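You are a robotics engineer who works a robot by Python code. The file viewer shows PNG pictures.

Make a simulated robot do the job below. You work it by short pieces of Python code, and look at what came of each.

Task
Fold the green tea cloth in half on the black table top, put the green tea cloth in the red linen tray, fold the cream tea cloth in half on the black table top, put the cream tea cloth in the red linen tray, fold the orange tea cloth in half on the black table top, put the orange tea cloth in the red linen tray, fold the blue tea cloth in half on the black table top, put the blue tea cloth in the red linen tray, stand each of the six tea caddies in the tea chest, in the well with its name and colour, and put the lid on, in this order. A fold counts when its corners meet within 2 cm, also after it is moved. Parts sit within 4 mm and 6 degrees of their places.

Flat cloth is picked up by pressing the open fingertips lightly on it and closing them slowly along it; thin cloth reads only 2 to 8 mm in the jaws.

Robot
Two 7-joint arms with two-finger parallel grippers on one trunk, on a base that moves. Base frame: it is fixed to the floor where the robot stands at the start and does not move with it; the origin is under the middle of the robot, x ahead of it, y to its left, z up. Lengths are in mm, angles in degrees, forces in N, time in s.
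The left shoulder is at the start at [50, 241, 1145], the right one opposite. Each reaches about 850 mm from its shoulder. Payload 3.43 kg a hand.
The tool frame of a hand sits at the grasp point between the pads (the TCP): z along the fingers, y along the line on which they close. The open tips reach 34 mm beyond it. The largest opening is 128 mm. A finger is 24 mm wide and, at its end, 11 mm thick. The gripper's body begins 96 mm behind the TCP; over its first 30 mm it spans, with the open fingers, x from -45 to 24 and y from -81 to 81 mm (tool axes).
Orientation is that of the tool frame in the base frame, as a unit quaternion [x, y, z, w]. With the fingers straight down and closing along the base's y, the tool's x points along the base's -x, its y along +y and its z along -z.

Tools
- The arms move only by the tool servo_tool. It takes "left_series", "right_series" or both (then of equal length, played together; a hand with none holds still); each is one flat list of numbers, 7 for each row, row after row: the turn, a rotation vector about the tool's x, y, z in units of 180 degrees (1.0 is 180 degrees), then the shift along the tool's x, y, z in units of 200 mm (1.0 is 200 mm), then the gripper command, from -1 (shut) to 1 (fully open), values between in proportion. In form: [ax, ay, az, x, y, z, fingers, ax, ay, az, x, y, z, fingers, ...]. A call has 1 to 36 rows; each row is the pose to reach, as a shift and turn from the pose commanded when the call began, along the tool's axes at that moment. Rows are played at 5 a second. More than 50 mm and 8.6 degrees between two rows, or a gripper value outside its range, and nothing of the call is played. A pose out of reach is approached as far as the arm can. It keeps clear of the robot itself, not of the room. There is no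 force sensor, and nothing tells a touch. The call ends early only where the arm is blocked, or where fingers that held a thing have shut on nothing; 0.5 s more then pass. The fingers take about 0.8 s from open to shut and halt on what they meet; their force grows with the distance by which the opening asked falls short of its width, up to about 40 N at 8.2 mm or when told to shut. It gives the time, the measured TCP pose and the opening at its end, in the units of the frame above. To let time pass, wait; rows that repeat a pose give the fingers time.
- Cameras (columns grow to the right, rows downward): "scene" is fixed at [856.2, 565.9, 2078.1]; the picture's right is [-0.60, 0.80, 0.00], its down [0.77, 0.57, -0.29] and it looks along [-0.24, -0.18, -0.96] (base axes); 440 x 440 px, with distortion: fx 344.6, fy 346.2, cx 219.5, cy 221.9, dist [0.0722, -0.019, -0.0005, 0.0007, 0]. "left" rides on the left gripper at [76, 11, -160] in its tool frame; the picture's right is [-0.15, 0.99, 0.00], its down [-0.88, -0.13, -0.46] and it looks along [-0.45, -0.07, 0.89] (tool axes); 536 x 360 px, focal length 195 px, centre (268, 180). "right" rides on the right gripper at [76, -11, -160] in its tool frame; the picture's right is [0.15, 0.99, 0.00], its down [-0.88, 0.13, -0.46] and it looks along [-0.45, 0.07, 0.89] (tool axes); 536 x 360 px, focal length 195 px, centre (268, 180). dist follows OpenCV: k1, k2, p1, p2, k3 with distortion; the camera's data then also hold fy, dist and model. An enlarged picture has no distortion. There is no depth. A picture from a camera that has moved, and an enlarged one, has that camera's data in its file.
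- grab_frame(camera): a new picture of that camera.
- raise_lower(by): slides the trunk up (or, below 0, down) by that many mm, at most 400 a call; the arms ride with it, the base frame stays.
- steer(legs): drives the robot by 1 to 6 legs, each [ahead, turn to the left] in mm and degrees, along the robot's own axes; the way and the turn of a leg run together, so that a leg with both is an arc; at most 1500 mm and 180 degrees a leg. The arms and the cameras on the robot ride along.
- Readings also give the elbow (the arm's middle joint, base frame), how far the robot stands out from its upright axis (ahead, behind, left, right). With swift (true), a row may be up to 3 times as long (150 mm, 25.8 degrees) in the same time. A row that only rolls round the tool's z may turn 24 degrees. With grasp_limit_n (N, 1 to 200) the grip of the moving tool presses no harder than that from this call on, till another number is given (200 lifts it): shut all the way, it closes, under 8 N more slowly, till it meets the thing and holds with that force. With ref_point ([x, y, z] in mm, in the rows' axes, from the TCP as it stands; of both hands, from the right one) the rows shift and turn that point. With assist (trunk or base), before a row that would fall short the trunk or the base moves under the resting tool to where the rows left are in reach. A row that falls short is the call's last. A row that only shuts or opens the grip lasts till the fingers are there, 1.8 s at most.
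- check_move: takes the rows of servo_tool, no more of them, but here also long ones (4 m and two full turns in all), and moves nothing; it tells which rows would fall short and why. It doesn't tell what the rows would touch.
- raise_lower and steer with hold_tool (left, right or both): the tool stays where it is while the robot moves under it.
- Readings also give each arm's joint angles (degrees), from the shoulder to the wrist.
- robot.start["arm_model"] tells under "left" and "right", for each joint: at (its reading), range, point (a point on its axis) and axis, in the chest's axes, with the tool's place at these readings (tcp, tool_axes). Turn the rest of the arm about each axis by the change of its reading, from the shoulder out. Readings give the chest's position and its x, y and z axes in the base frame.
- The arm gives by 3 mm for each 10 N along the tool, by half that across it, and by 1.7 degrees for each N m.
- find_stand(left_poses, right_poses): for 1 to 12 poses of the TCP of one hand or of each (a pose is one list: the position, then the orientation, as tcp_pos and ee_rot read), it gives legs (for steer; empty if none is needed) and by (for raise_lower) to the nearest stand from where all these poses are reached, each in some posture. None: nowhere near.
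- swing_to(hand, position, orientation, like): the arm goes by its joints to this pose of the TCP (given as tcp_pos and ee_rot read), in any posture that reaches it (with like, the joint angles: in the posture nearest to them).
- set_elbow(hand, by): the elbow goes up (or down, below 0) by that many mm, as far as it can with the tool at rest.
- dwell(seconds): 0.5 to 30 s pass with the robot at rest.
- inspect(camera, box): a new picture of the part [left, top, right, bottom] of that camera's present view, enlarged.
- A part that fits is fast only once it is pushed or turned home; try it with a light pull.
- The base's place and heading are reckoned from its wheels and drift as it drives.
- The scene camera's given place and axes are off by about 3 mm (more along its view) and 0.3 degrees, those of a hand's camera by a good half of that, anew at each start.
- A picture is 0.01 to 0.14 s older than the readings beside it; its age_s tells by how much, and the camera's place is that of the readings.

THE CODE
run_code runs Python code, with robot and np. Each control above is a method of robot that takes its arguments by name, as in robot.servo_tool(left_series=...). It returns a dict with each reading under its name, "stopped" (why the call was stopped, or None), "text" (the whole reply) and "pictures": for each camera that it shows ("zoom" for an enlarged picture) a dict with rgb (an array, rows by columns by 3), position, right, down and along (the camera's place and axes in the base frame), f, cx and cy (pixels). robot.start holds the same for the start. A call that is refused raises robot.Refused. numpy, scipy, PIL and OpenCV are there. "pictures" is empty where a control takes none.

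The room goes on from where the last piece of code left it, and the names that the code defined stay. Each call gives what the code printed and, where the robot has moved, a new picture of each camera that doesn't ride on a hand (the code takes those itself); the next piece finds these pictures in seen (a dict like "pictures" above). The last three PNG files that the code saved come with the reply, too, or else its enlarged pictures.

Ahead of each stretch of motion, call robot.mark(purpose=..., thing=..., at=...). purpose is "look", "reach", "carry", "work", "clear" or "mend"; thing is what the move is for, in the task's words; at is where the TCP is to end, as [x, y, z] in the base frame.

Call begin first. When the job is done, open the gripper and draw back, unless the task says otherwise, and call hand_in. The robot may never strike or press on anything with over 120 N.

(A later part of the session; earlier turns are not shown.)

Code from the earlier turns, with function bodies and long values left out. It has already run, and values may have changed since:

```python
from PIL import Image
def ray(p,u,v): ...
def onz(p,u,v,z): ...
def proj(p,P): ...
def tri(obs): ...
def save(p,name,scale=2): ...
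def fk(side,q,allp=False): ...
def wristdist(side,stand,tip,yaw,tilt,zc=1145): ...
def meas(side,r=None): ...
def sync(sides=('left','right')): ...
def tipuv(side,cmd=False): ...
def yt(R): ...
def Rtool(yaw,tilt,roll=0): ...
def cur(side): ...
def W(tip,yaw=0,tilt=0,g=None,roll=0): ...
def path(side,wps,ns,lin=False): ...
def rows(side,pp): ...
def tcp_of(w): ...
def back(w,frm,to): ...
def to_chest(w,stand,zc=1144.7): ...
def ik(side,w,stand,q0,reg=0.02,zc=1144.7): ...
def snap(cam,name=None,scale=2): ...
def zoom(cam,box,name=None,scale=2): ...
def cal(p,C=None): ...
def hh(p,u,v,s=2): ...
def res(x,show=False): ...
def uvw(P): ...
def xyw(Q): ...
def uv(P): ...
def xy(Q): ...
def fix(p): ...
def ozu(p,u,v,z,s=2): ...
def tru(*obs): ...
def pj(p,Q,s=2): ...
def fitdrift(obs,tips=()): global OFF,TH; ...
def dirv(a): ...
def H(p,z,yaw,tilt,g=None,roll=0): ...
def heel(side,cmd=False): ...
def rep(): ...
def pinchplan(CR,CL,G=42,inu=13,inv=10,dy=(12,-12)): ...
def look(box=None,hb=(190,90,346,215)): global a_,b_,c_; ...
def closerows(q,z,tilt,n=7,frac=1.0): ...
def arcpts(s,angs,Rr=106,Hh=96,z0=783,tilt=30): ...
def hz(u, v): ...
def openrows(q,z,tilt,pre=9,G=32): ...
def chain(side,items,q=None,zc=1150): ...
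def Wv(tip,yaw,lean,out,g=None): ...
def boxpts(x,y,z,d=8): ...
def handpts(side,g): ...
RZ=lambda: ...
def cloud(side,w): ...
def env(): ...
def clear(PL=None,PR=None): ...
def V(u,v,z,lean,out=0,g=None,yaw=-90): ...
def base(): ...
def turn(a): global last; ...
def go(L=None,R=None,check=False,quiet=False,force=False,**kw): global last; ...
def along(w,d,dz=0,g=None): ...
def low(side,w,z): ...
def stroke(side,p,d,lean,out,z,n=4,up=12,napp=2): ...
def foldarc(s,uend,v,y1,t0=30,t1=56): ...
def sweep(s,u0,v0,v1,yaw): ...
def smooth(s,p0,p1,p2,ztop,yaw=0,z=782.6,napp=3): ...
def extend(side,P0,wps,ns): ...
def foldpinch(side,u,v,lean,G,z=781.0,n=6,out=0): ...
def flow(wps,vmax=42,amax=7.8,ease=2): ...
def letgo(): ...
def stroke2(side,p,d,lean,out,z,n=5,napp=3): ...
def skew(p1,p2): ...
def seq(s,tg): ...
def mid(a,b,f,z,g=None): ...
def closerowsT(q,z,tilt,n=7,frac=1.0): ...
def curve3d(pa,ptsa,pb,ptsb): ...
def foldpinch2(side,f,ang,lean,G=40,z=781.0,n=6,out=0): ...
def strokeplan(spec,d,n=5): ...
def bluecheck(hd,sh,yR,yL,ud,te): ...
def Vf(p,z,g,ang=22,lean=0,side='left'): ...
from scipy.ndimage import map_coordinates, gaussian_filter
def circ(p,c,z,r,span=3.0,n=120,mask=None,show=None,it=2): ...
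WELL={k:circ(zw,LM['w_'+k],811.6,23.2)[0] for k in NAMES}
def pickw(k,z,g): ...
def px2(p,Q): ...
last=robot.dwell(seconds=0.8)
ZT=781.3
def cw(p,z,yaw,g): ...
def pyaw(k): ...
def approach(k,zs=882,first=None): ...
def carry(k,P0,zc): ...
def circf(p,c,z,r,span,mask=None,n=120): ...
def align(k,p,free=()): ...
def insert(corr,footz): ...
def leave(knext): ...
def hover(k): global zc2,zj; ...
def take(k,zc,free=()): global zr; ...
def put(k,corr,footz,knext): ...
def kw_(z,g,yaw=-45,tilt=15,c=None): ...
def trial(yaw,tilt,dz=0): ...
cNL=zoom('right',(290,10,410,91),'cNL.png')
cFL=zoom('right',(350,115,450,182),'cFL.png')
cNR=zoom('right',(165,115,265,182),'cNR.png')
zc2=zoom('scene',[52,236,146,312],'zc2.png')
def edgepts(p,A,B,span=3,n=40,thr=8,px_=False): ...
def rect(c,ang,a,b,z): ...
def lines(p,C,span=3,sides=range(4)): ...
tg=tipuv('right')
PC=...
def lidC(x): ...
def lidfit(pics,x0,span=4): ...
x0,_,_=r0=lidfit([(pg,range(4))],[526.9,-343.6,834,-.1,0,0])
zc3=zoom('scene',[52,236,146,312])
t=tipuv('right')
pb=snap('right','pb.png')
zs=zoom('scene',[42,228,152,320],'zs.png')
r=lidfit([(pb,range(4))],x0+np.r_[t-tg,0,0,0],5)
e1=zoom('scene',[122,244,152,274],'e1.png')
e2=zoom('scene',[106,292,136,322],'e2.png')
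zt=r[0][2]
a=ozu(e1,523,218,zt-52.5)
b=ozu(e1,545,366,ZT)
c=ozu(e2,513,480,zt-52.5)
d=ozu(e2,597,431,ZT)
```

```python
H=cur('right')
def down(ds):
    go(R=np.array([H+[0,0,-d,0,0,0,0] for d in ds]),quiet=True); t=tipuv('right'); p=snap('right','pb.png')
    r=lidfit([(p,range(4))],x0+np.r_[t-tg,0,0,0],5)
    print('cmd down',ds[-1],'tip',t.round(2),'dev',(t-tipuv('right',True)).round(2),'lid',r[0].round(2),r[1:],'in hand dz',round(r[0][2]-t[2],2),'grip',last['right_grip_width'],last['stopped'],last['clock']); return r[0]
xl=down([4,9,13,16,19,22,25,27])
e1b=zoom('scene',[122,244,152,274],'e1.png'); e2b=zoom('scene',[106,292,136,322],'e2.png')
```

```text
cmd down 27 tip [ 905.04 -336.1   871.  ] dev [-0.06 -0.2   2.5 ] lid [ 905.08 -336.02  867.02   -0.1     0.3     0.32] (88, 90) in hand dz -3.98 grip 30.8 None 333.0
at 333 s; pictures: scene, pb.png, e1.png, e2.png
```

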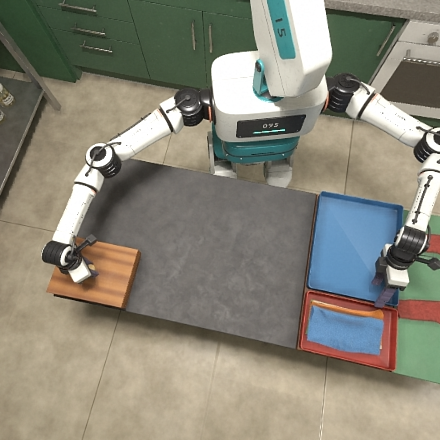

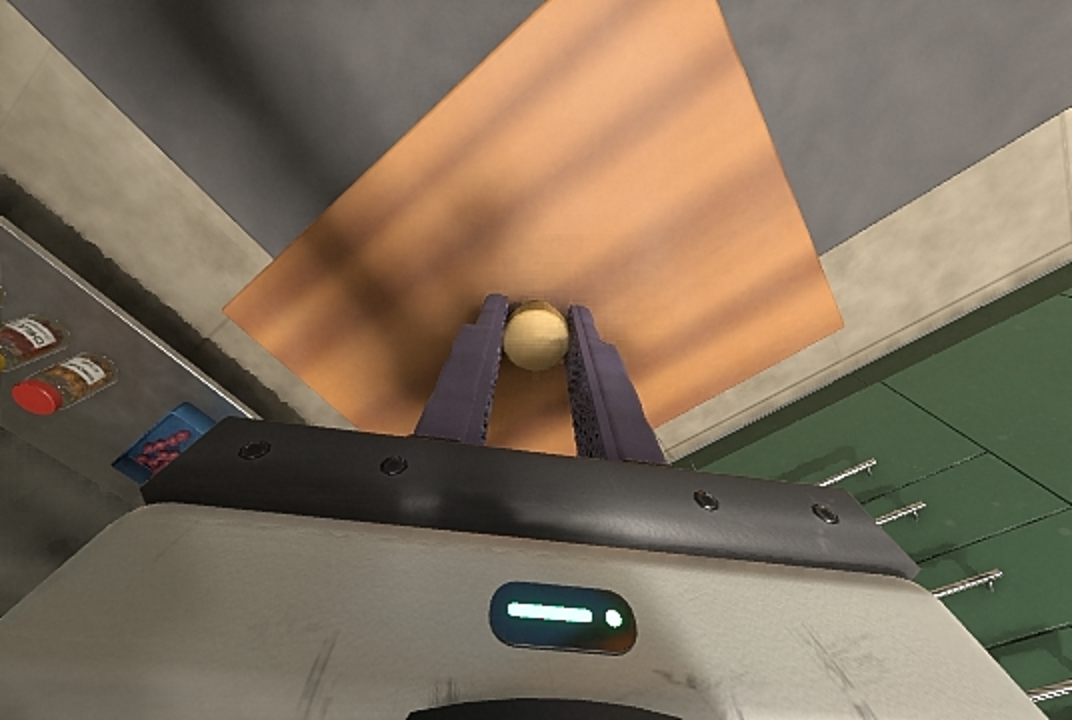

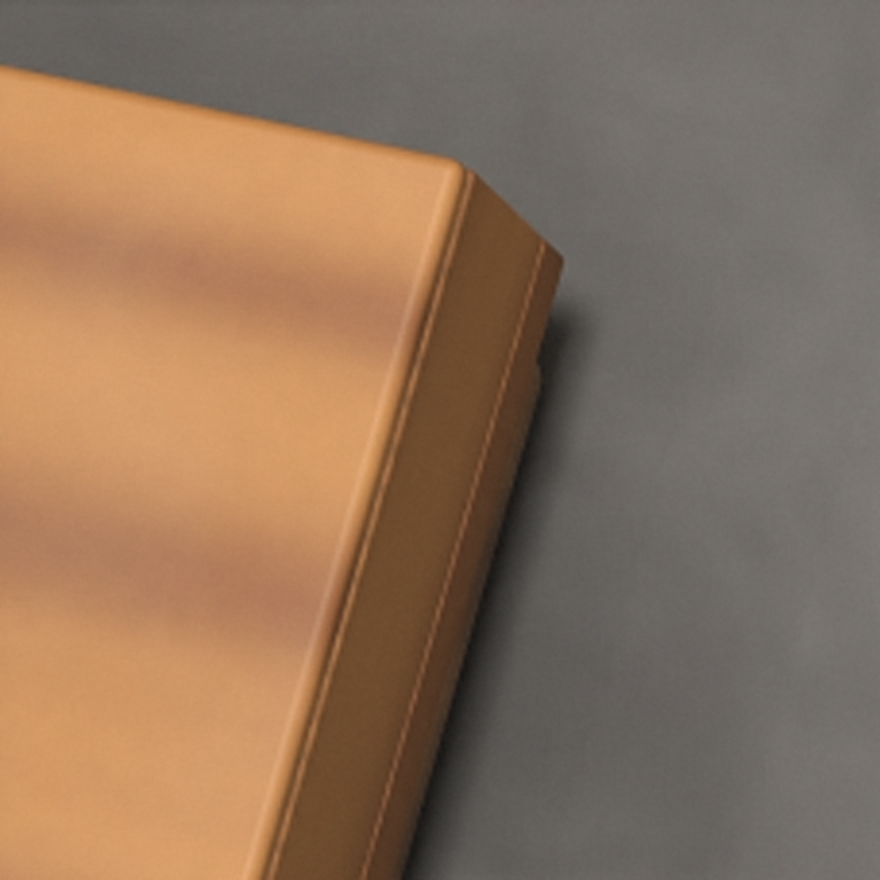

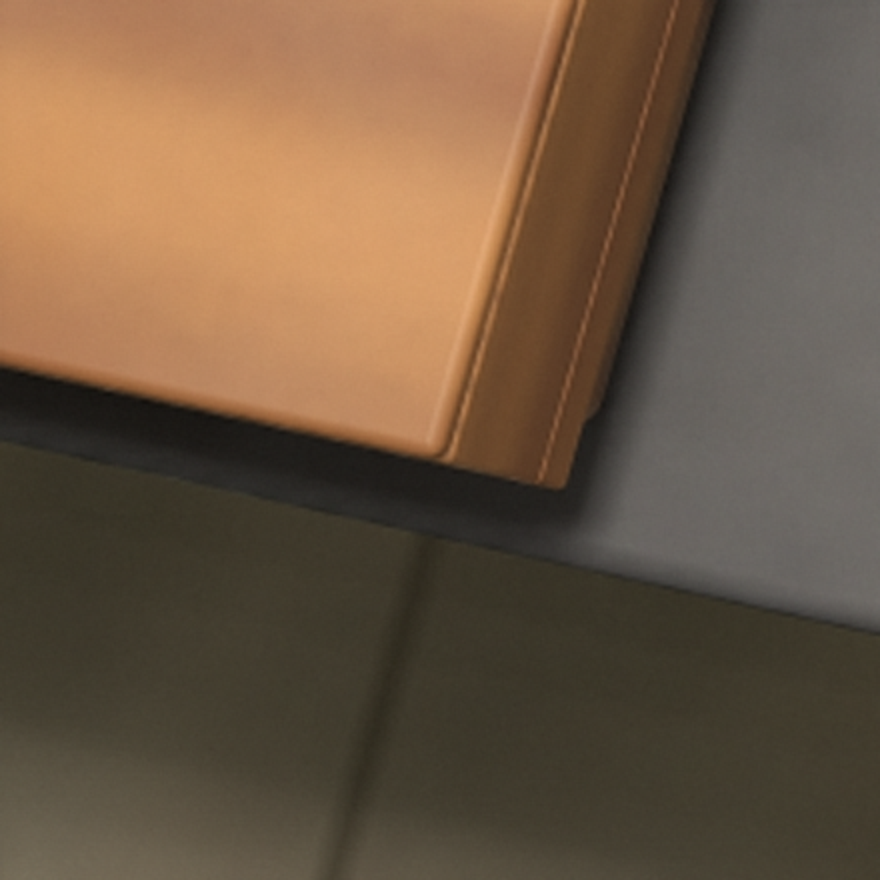

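```python
def zat(p,q,ax,val):
    zs_=np.linspace(770,900,1301); v=np.array([ozu(p,*q,z)[ax] for z in zs_[::20]]); o=np.argsort(v); return float(np.interp(val,v[o],zs_[::20][o]))
# lid features along the vertical corner edge
for p,pts in ((e1b,[(462,160),(474,172),(545,243),(565,262)]),(e2b,[(440,459),(453,463),(539,485),(567,490)])):
    v0=ozu(p,*pts[-1],867-52.7)[1]; print(ozu(p,*pts[-1],867-52.7).round(1),[round(zat(p,q,1,v0),1) for q in pts])
# chest rim
print('far inner top corner',[ozu(cFL,607,603,z).round(1) for z in (822,824,826,828)])
print('tri NL inner',tru((cNL,603,265),(zc2,783,263)))
def crop(p,box,name,s=4):
    im=Image.fromarray(p['rgb']); b=[x//2 for x in box]; im.crop(b).resize(((b[2]-b[0])*2*s,(b[3]-b[1])*2*s),Image.BICUBIC).save(name)
crop(zc2,(20,520,180,660),'k1.png',5); crop(cFL,(500,480,720,700),'k2.png',4)
```

```text
[ 803.1 -202.9  814.3] [870.7, 864.3, 825.5, 814.3]
[1007.7 -203.3  814.3] [869.4, 863.9, 826.7, 814.3]
far inner top corner [array([ 994.4, -217.7,  822. ]), array([ 992.1, -218.1,  824. ]), array([ 989.8, -218.5,  826. ]), array([ 987.5, -218.9,  828. ])]
tri NL inner (array([ 817.55, -217.84,  823.77]), [1.1384918163301907, 1.1384918163303528])
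at 333 s; pictures: k1.png, k2.png
```

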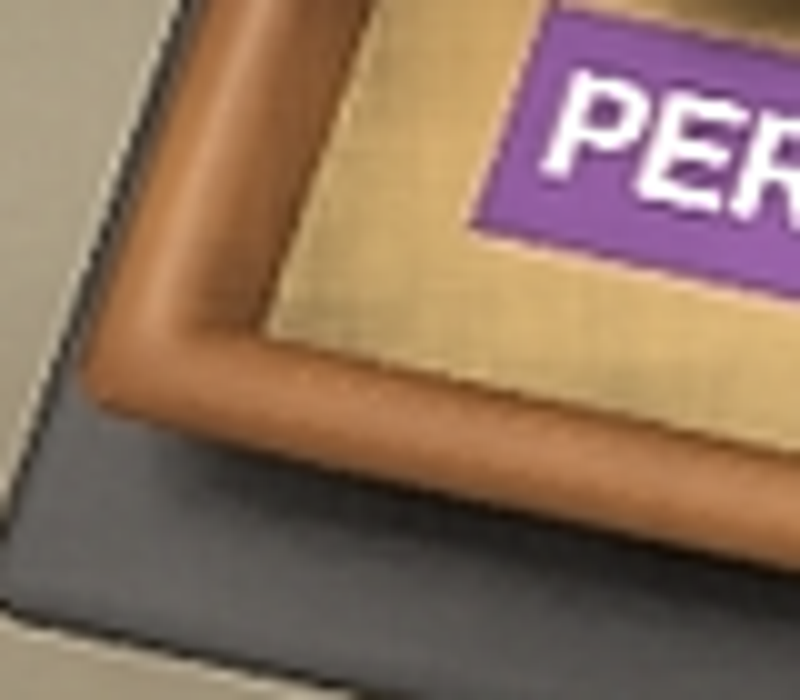

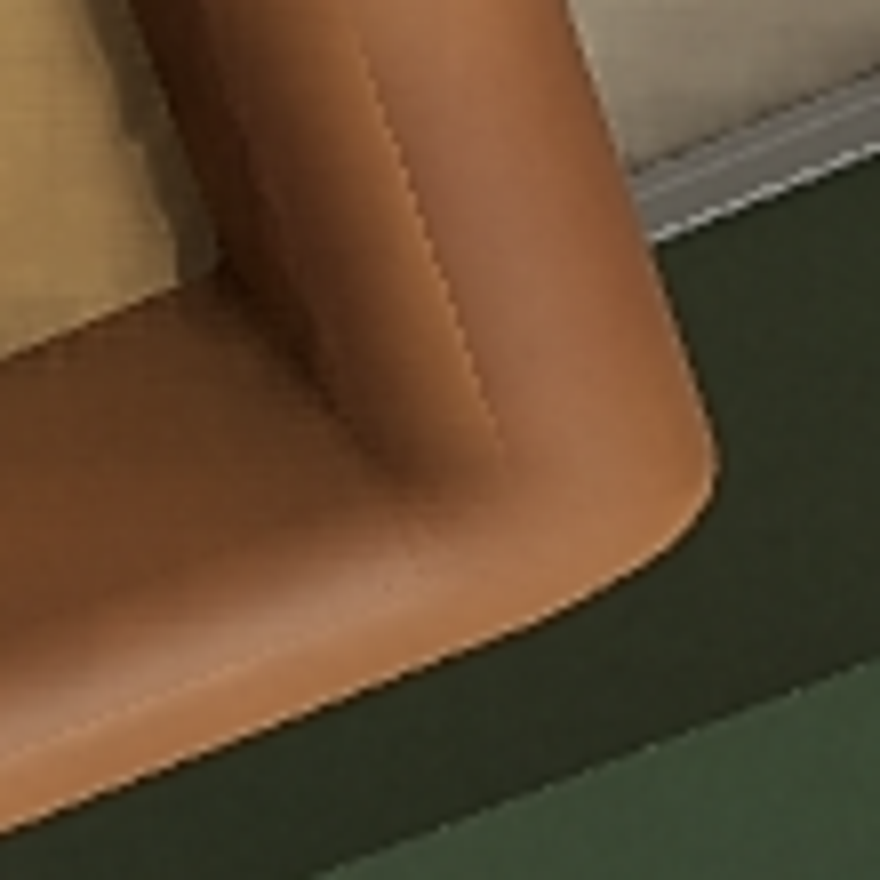

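```python
robot.mark(purpose='work',thing='lid of the tea chest',at=tcp_of(H+[0,0,-26,0,0,0,0]))
xl2=down([31,35,38,40])
e1c=zoom('scene',[122,244,152,274],'e1.png'); e2c=zoom('scene',[106,292,136,322],'e2.png'); rep()
```

```text
cmd down 40 tip [ 905.21 -336.13  871.  ] dev [ 0.11 -0.23 15.5 ] lid [ 905.15 -335.92  867.22   -0.11    0.2     0.26] (89, 93) in hand dz -3.78 grip 30.8 None 334.0
left heel [796.   624.31 937.23] cmd [797.59 623.2  936.91] ytr [-88.45  -4.6   25.09] grip 70.4 q [96, 47, -94, 79, 82, -68, -73]
right heel [ 897.05 -328.03  870.91] cmd [ 896.97 -327.77  855.5 ] ytr [-44.79   0.45   0.07] grip 30.8 q [84, 64, -81, 43, -95, 90, -139]
base [261.79 133.99] 17.6 chest z 1151.6 t 334.0 stopped None
at 334 s; pictures: scene, pb.png, e1.png, e2.png
```

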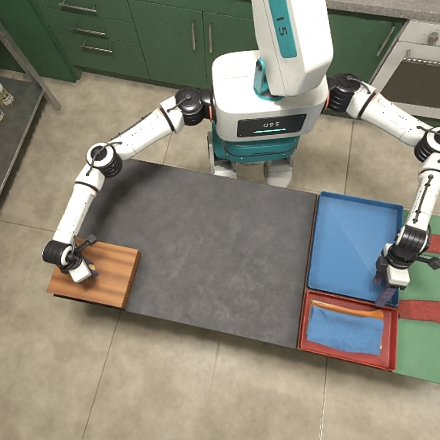

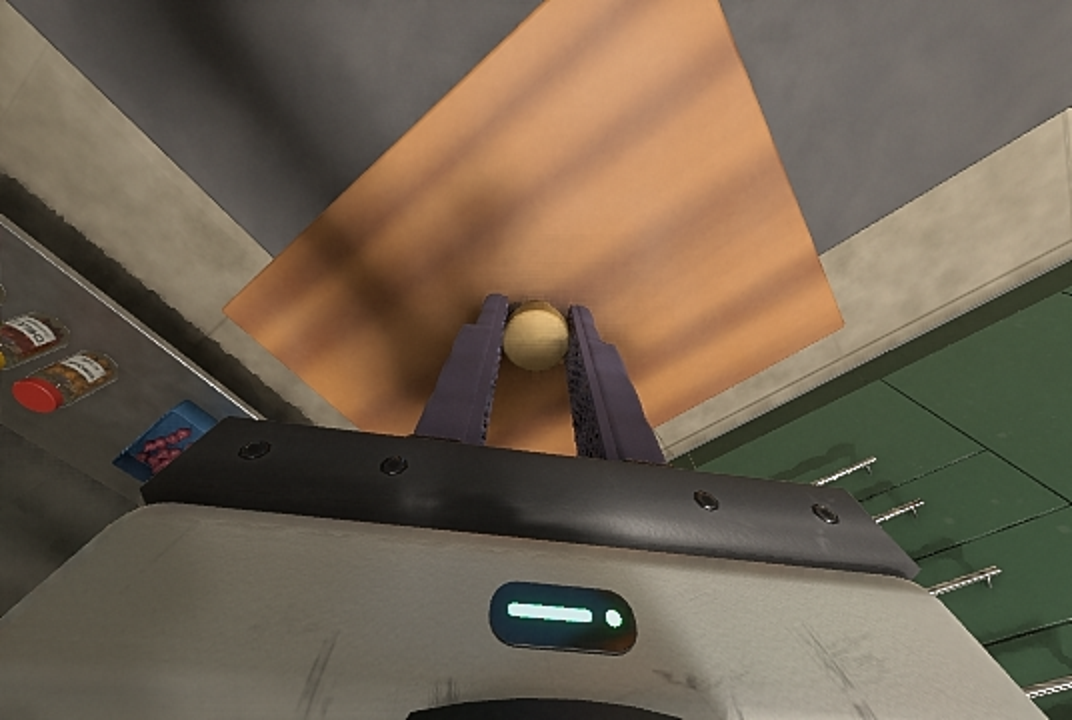

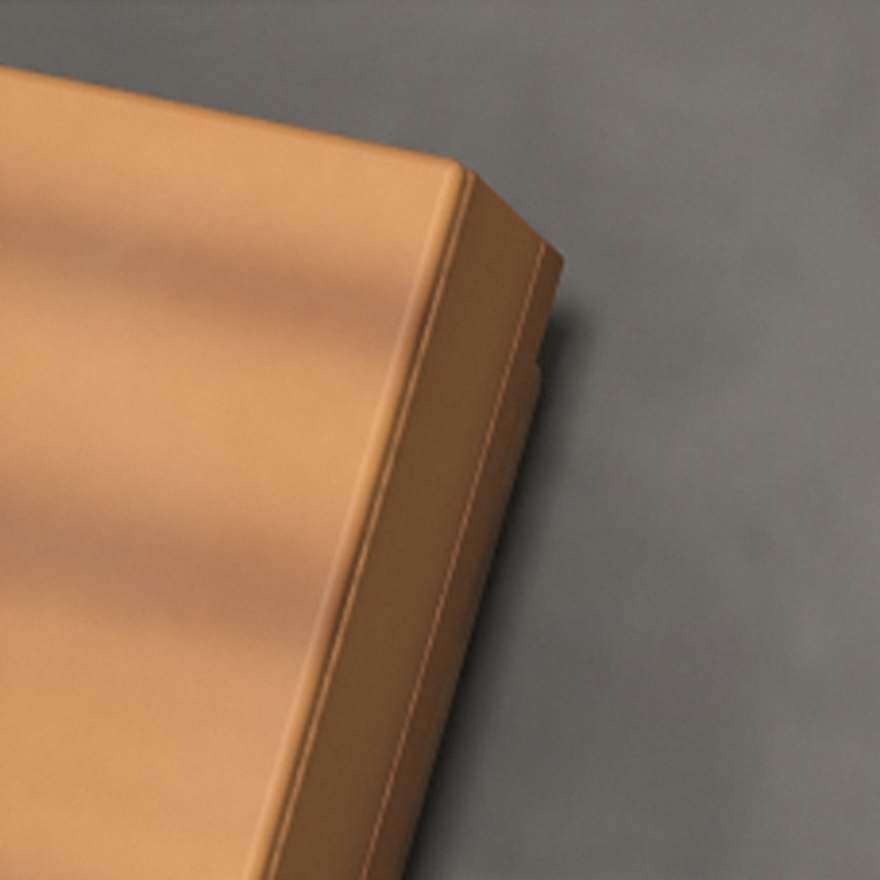

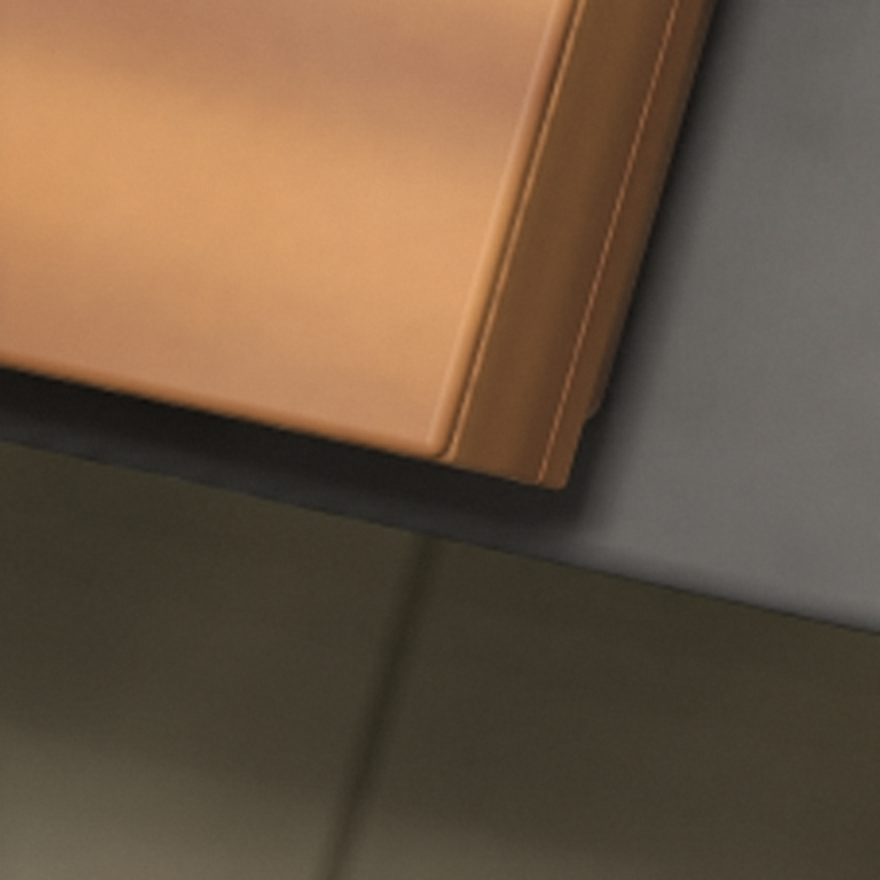

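```python
E=W((790,-300,965),-45,0,80)
robot.mark(purpose='clear',thing='lid of the tea chest',at=tcp_of(E))
o=H+[0,0,-25,0,0,0,0]; o2=o.copy(); o2[6]=62
go(R=np.array([H+[0,0,-32,0,0,0,0],o,o2]),quiet=True); print(last['right_grip_width'])
P=flow({'right':[o2+[0,0,38,0,0,0,0],mid(o2,E,.35,945,72),E]},vmax=36)['right']; print(P[:,[0,1,2,6]].round(0)); go(R=P)
f1=zoom('scene',[42,228,152,320],'f1.png'); f2=zoom('scene',[295,280,405,380],'f2.png'); f3=snap('right','f3.png')
print(lines(f1,rect((905.2,-335.8),-.1,103.3,133,867),sides=(0,2,3)))
```

```text
62.0
[[ 905. -336.  884.   62.]
 [ 905. -336.  910.   62.]
 [ 885. -330.  934.   68.]
 [ 857. -321.  949.   73.]
 [ 827. -312.  959.   77.]
 [ 803. -304.  964.   79.]
 [ 790. -300.  965.   80.]]
left heel [797.8  623.35 937.14] cmd [797.59 623.2  936.91] ytr [-88.43  -4.69  25.03] grip 70.4 q [96, 47, -94, 79, 82, -68, -73]
right heel [ 781.95 -291.74  965.22] cmd [ 781.87 -291.87  965.  ] ytr [-44.79  -0.09  -0.13] grip 80.0 q [91, 87, -76, 87, -91, 105, -117]
base [261.83 134.08] 17.6 chest z 1151.3 t 337.4 stopped None
{'near': (801.46, -0.03, 23.0, 28.0), 'far': (1008.73, -0.24, 36.0, 40.0), 'right': (-469.1, -0.23, 40.0, 40.0)}
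at 337 s; pictures: scene, f1.png, f2.png, f3.png
```

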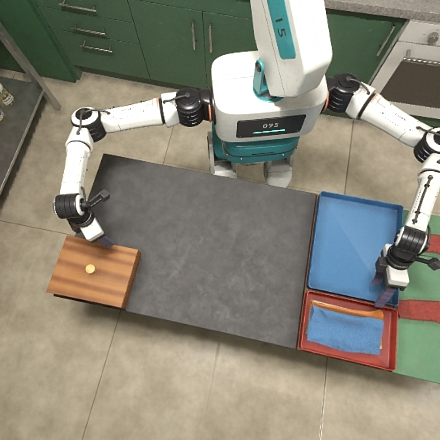

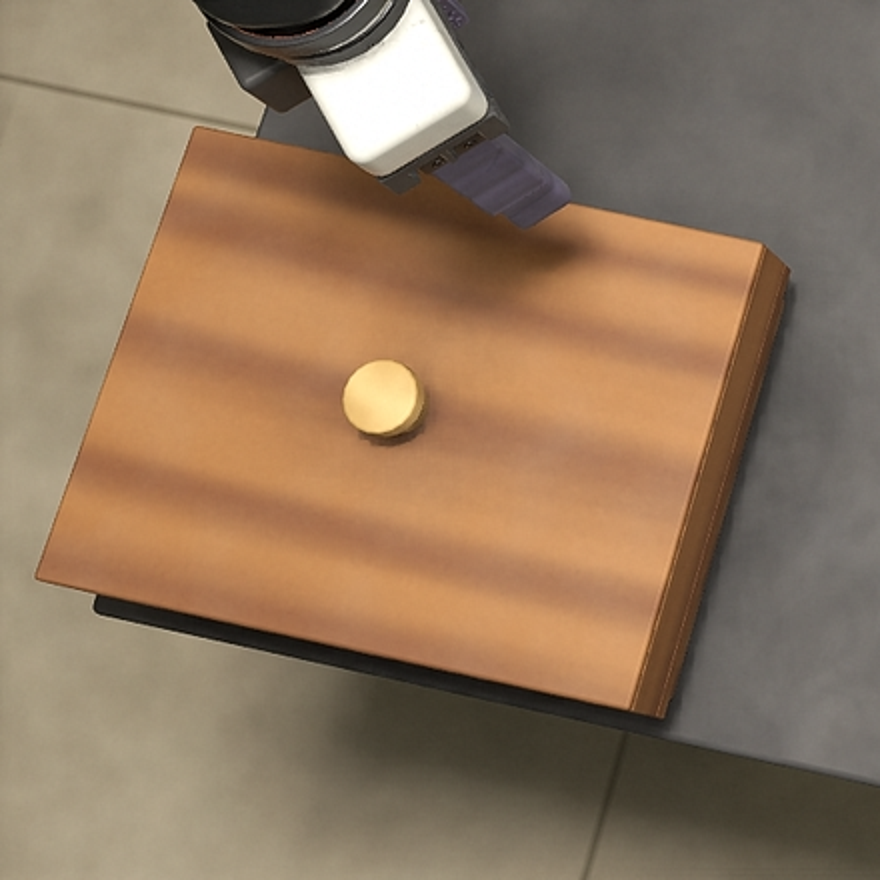

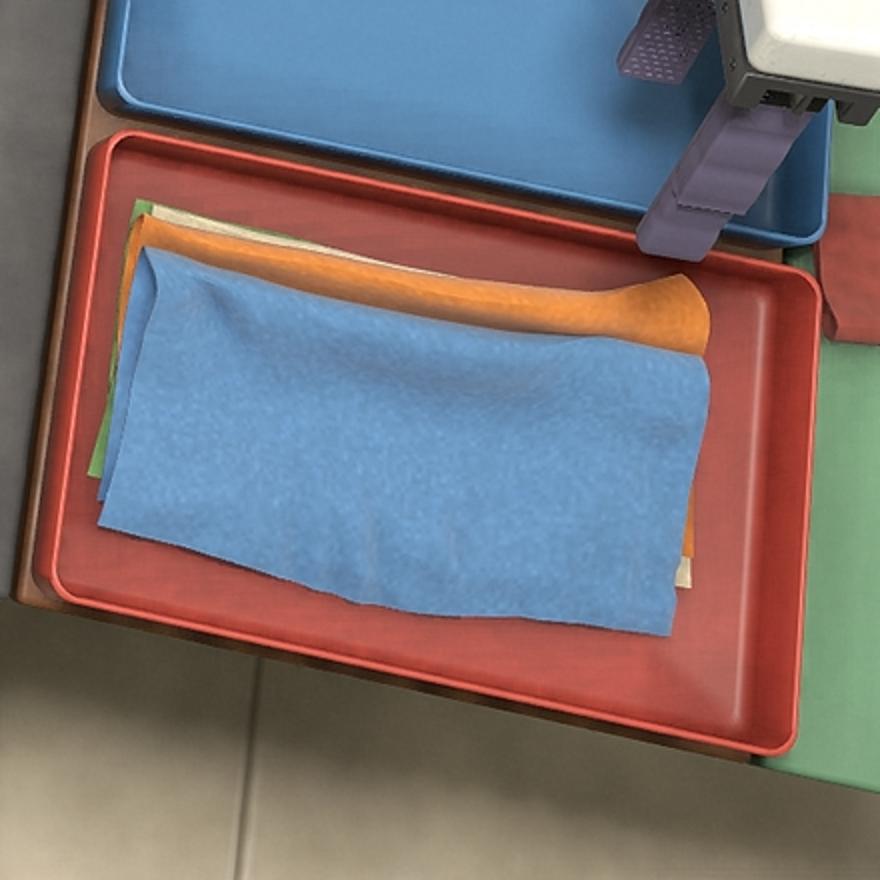

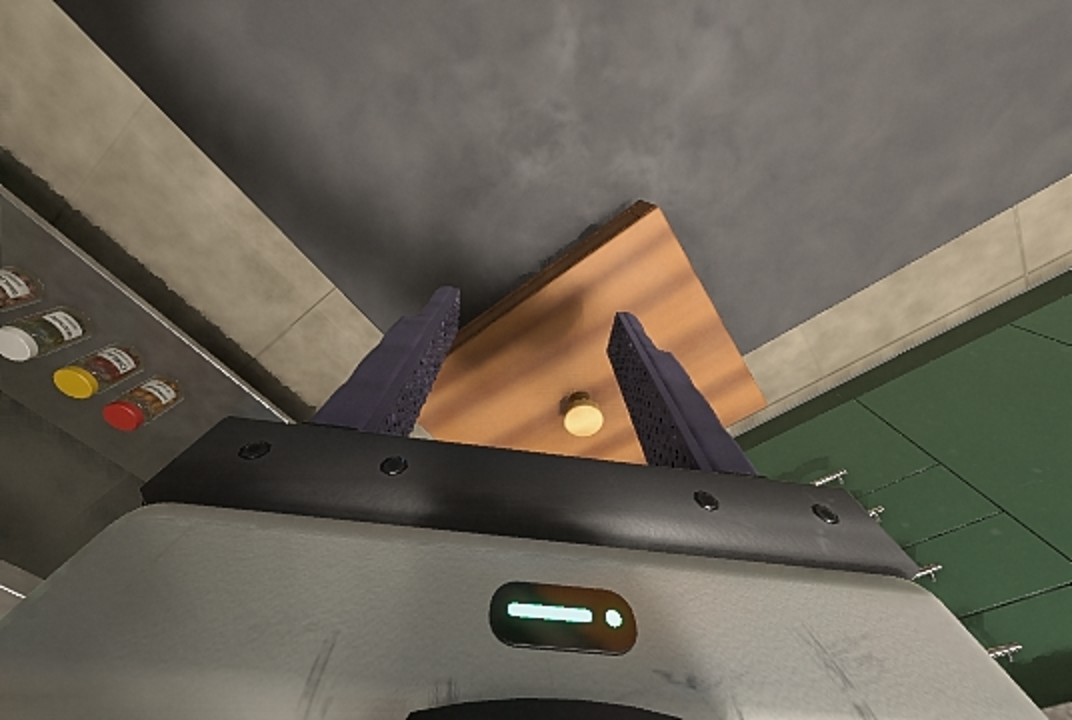

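```python
g1=zoom('scene',[298,326,328,356],'g1.png'); g2=zoom('scene',[364,338,394,368],'g2.png'); g3=snap('left','g3.png')
print(ozu(f2,98,499,800).round(1),ozu(f2,98,525,800).round(1),ozu(f2,671,635,800).round(1),ozu(f2,677,590,800).round(1))
```

```text
[969.8 440.4 800. ] [980.3 441.8 800. ] [975.1 684.9 800. ] [956.5 686.1 800. ]
at 337 s; pictures: g1.png, g2.png, g3.png
```

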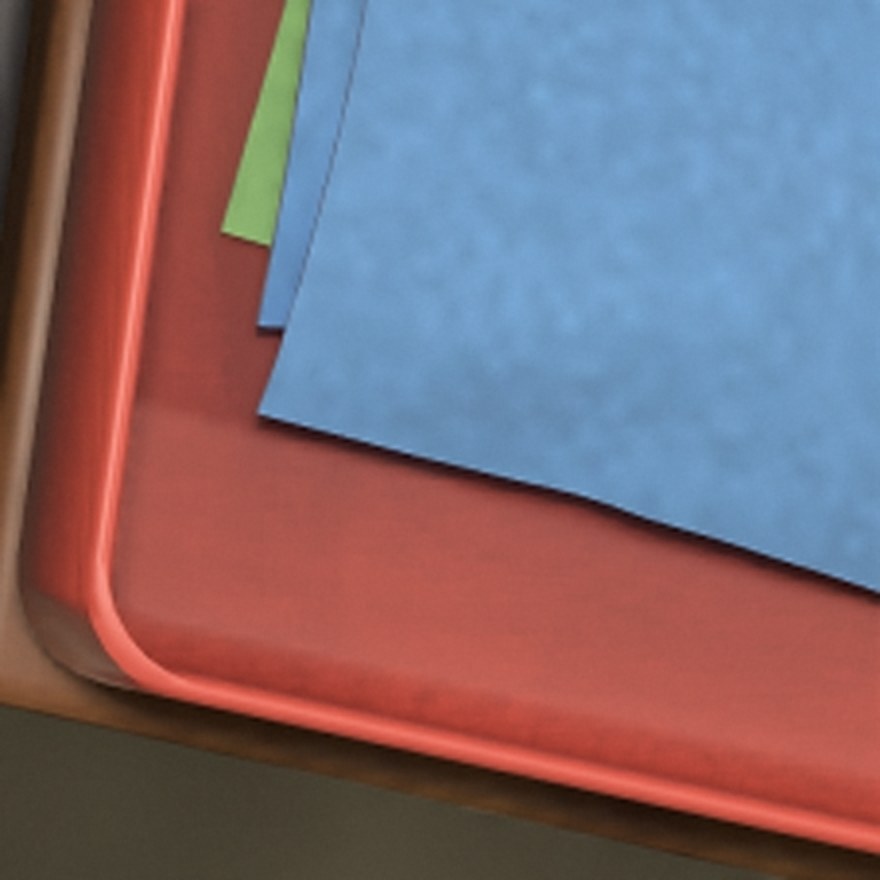

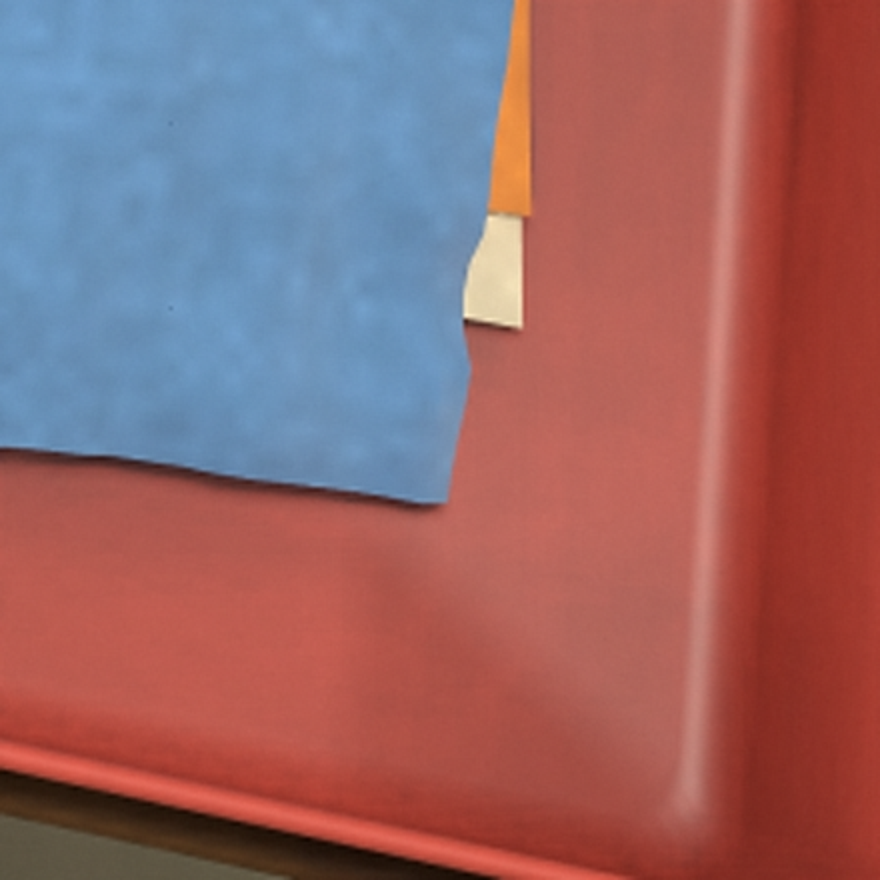

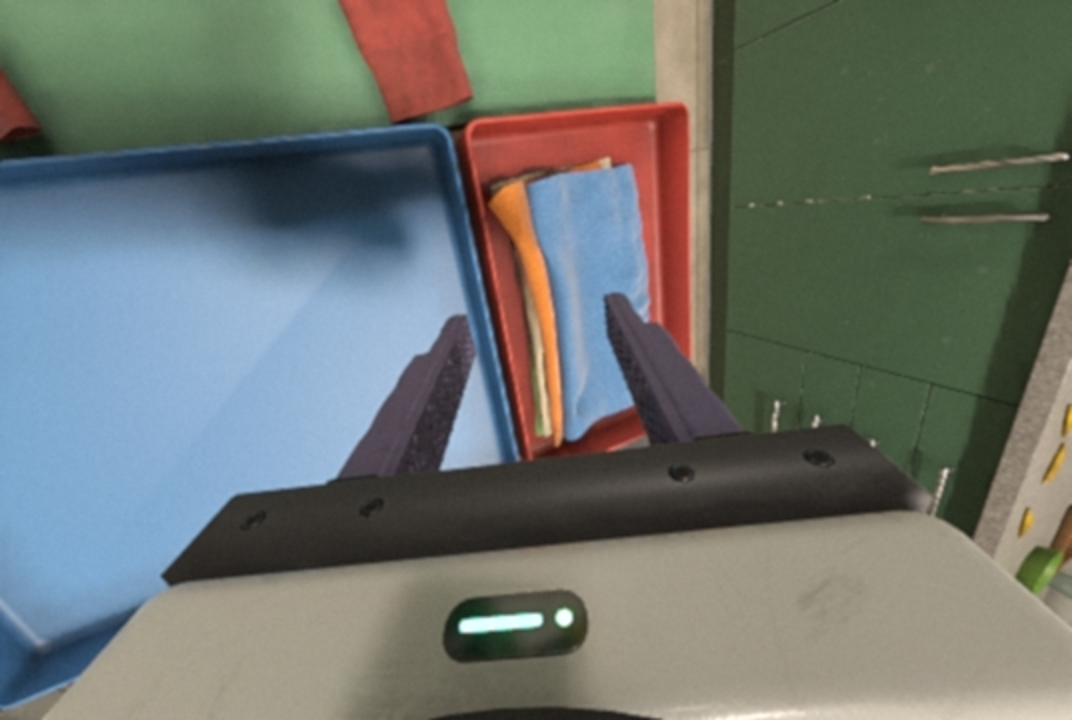

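```python
out=[]
for k,v in list(globals().items()):
    if isinstance(v,dict) and 'rgb' in v and v is not f2 and v.get('cam')=='scene' and v['rgb'].shape==f2['rgb'].shape and abs(v['f']-f2['f'])<1 and abs(v['cx']-f2['cx'])<1 and np.allclose(v['along'],f2['along'],atol=1e-3):
        d=np.abs(gaussian_filter(v['rgb'].astype(float)-f2['rgb'],(1,1,0))).max(2)[140:330,35:370]; out.append((int((d>30).sum()),k))
print(sorted(out)[:8])
if out:
    b=globals()[sorted(out)[0][1]]; Image.fromarray(np.hstack([b['rgb'],f2['rgb']])).resize((1320,int(f2['rgb'].shape[0]*1.5))).save('cmp.png')
```

```text
[(0, 'c_')]
at 337 s; pictures: cmp.png
```

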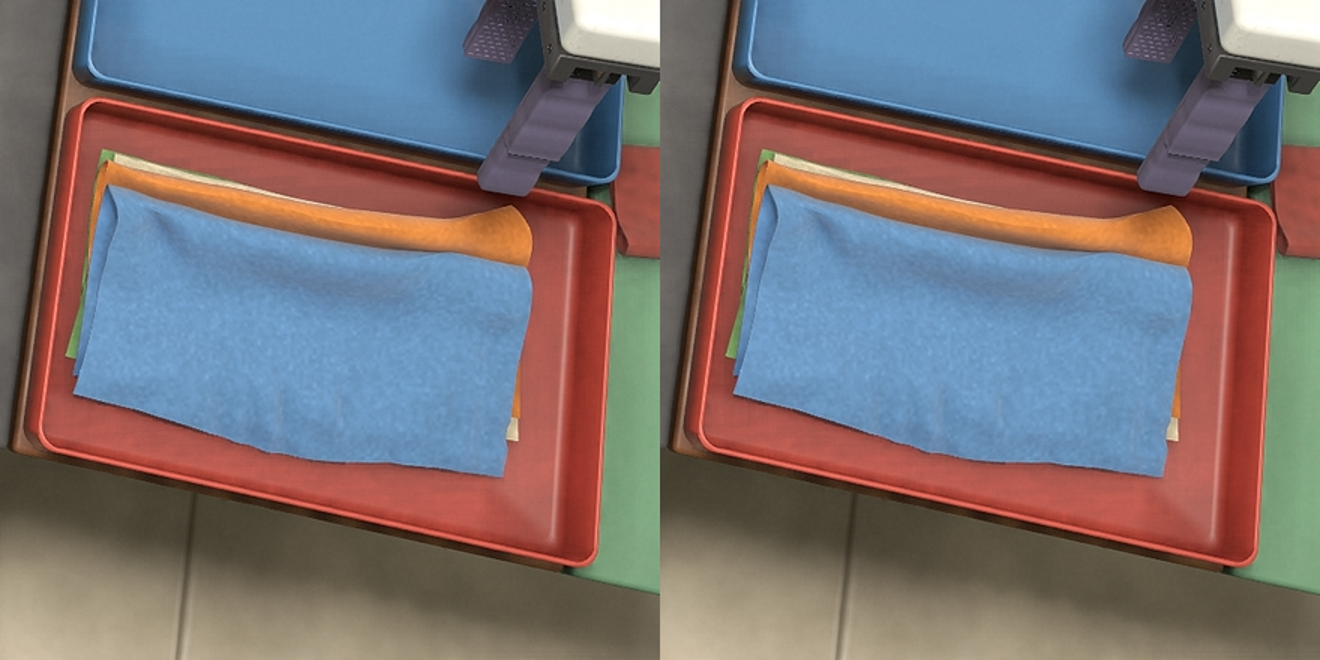

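Request:
hand_in()

```text
Handed in.
```

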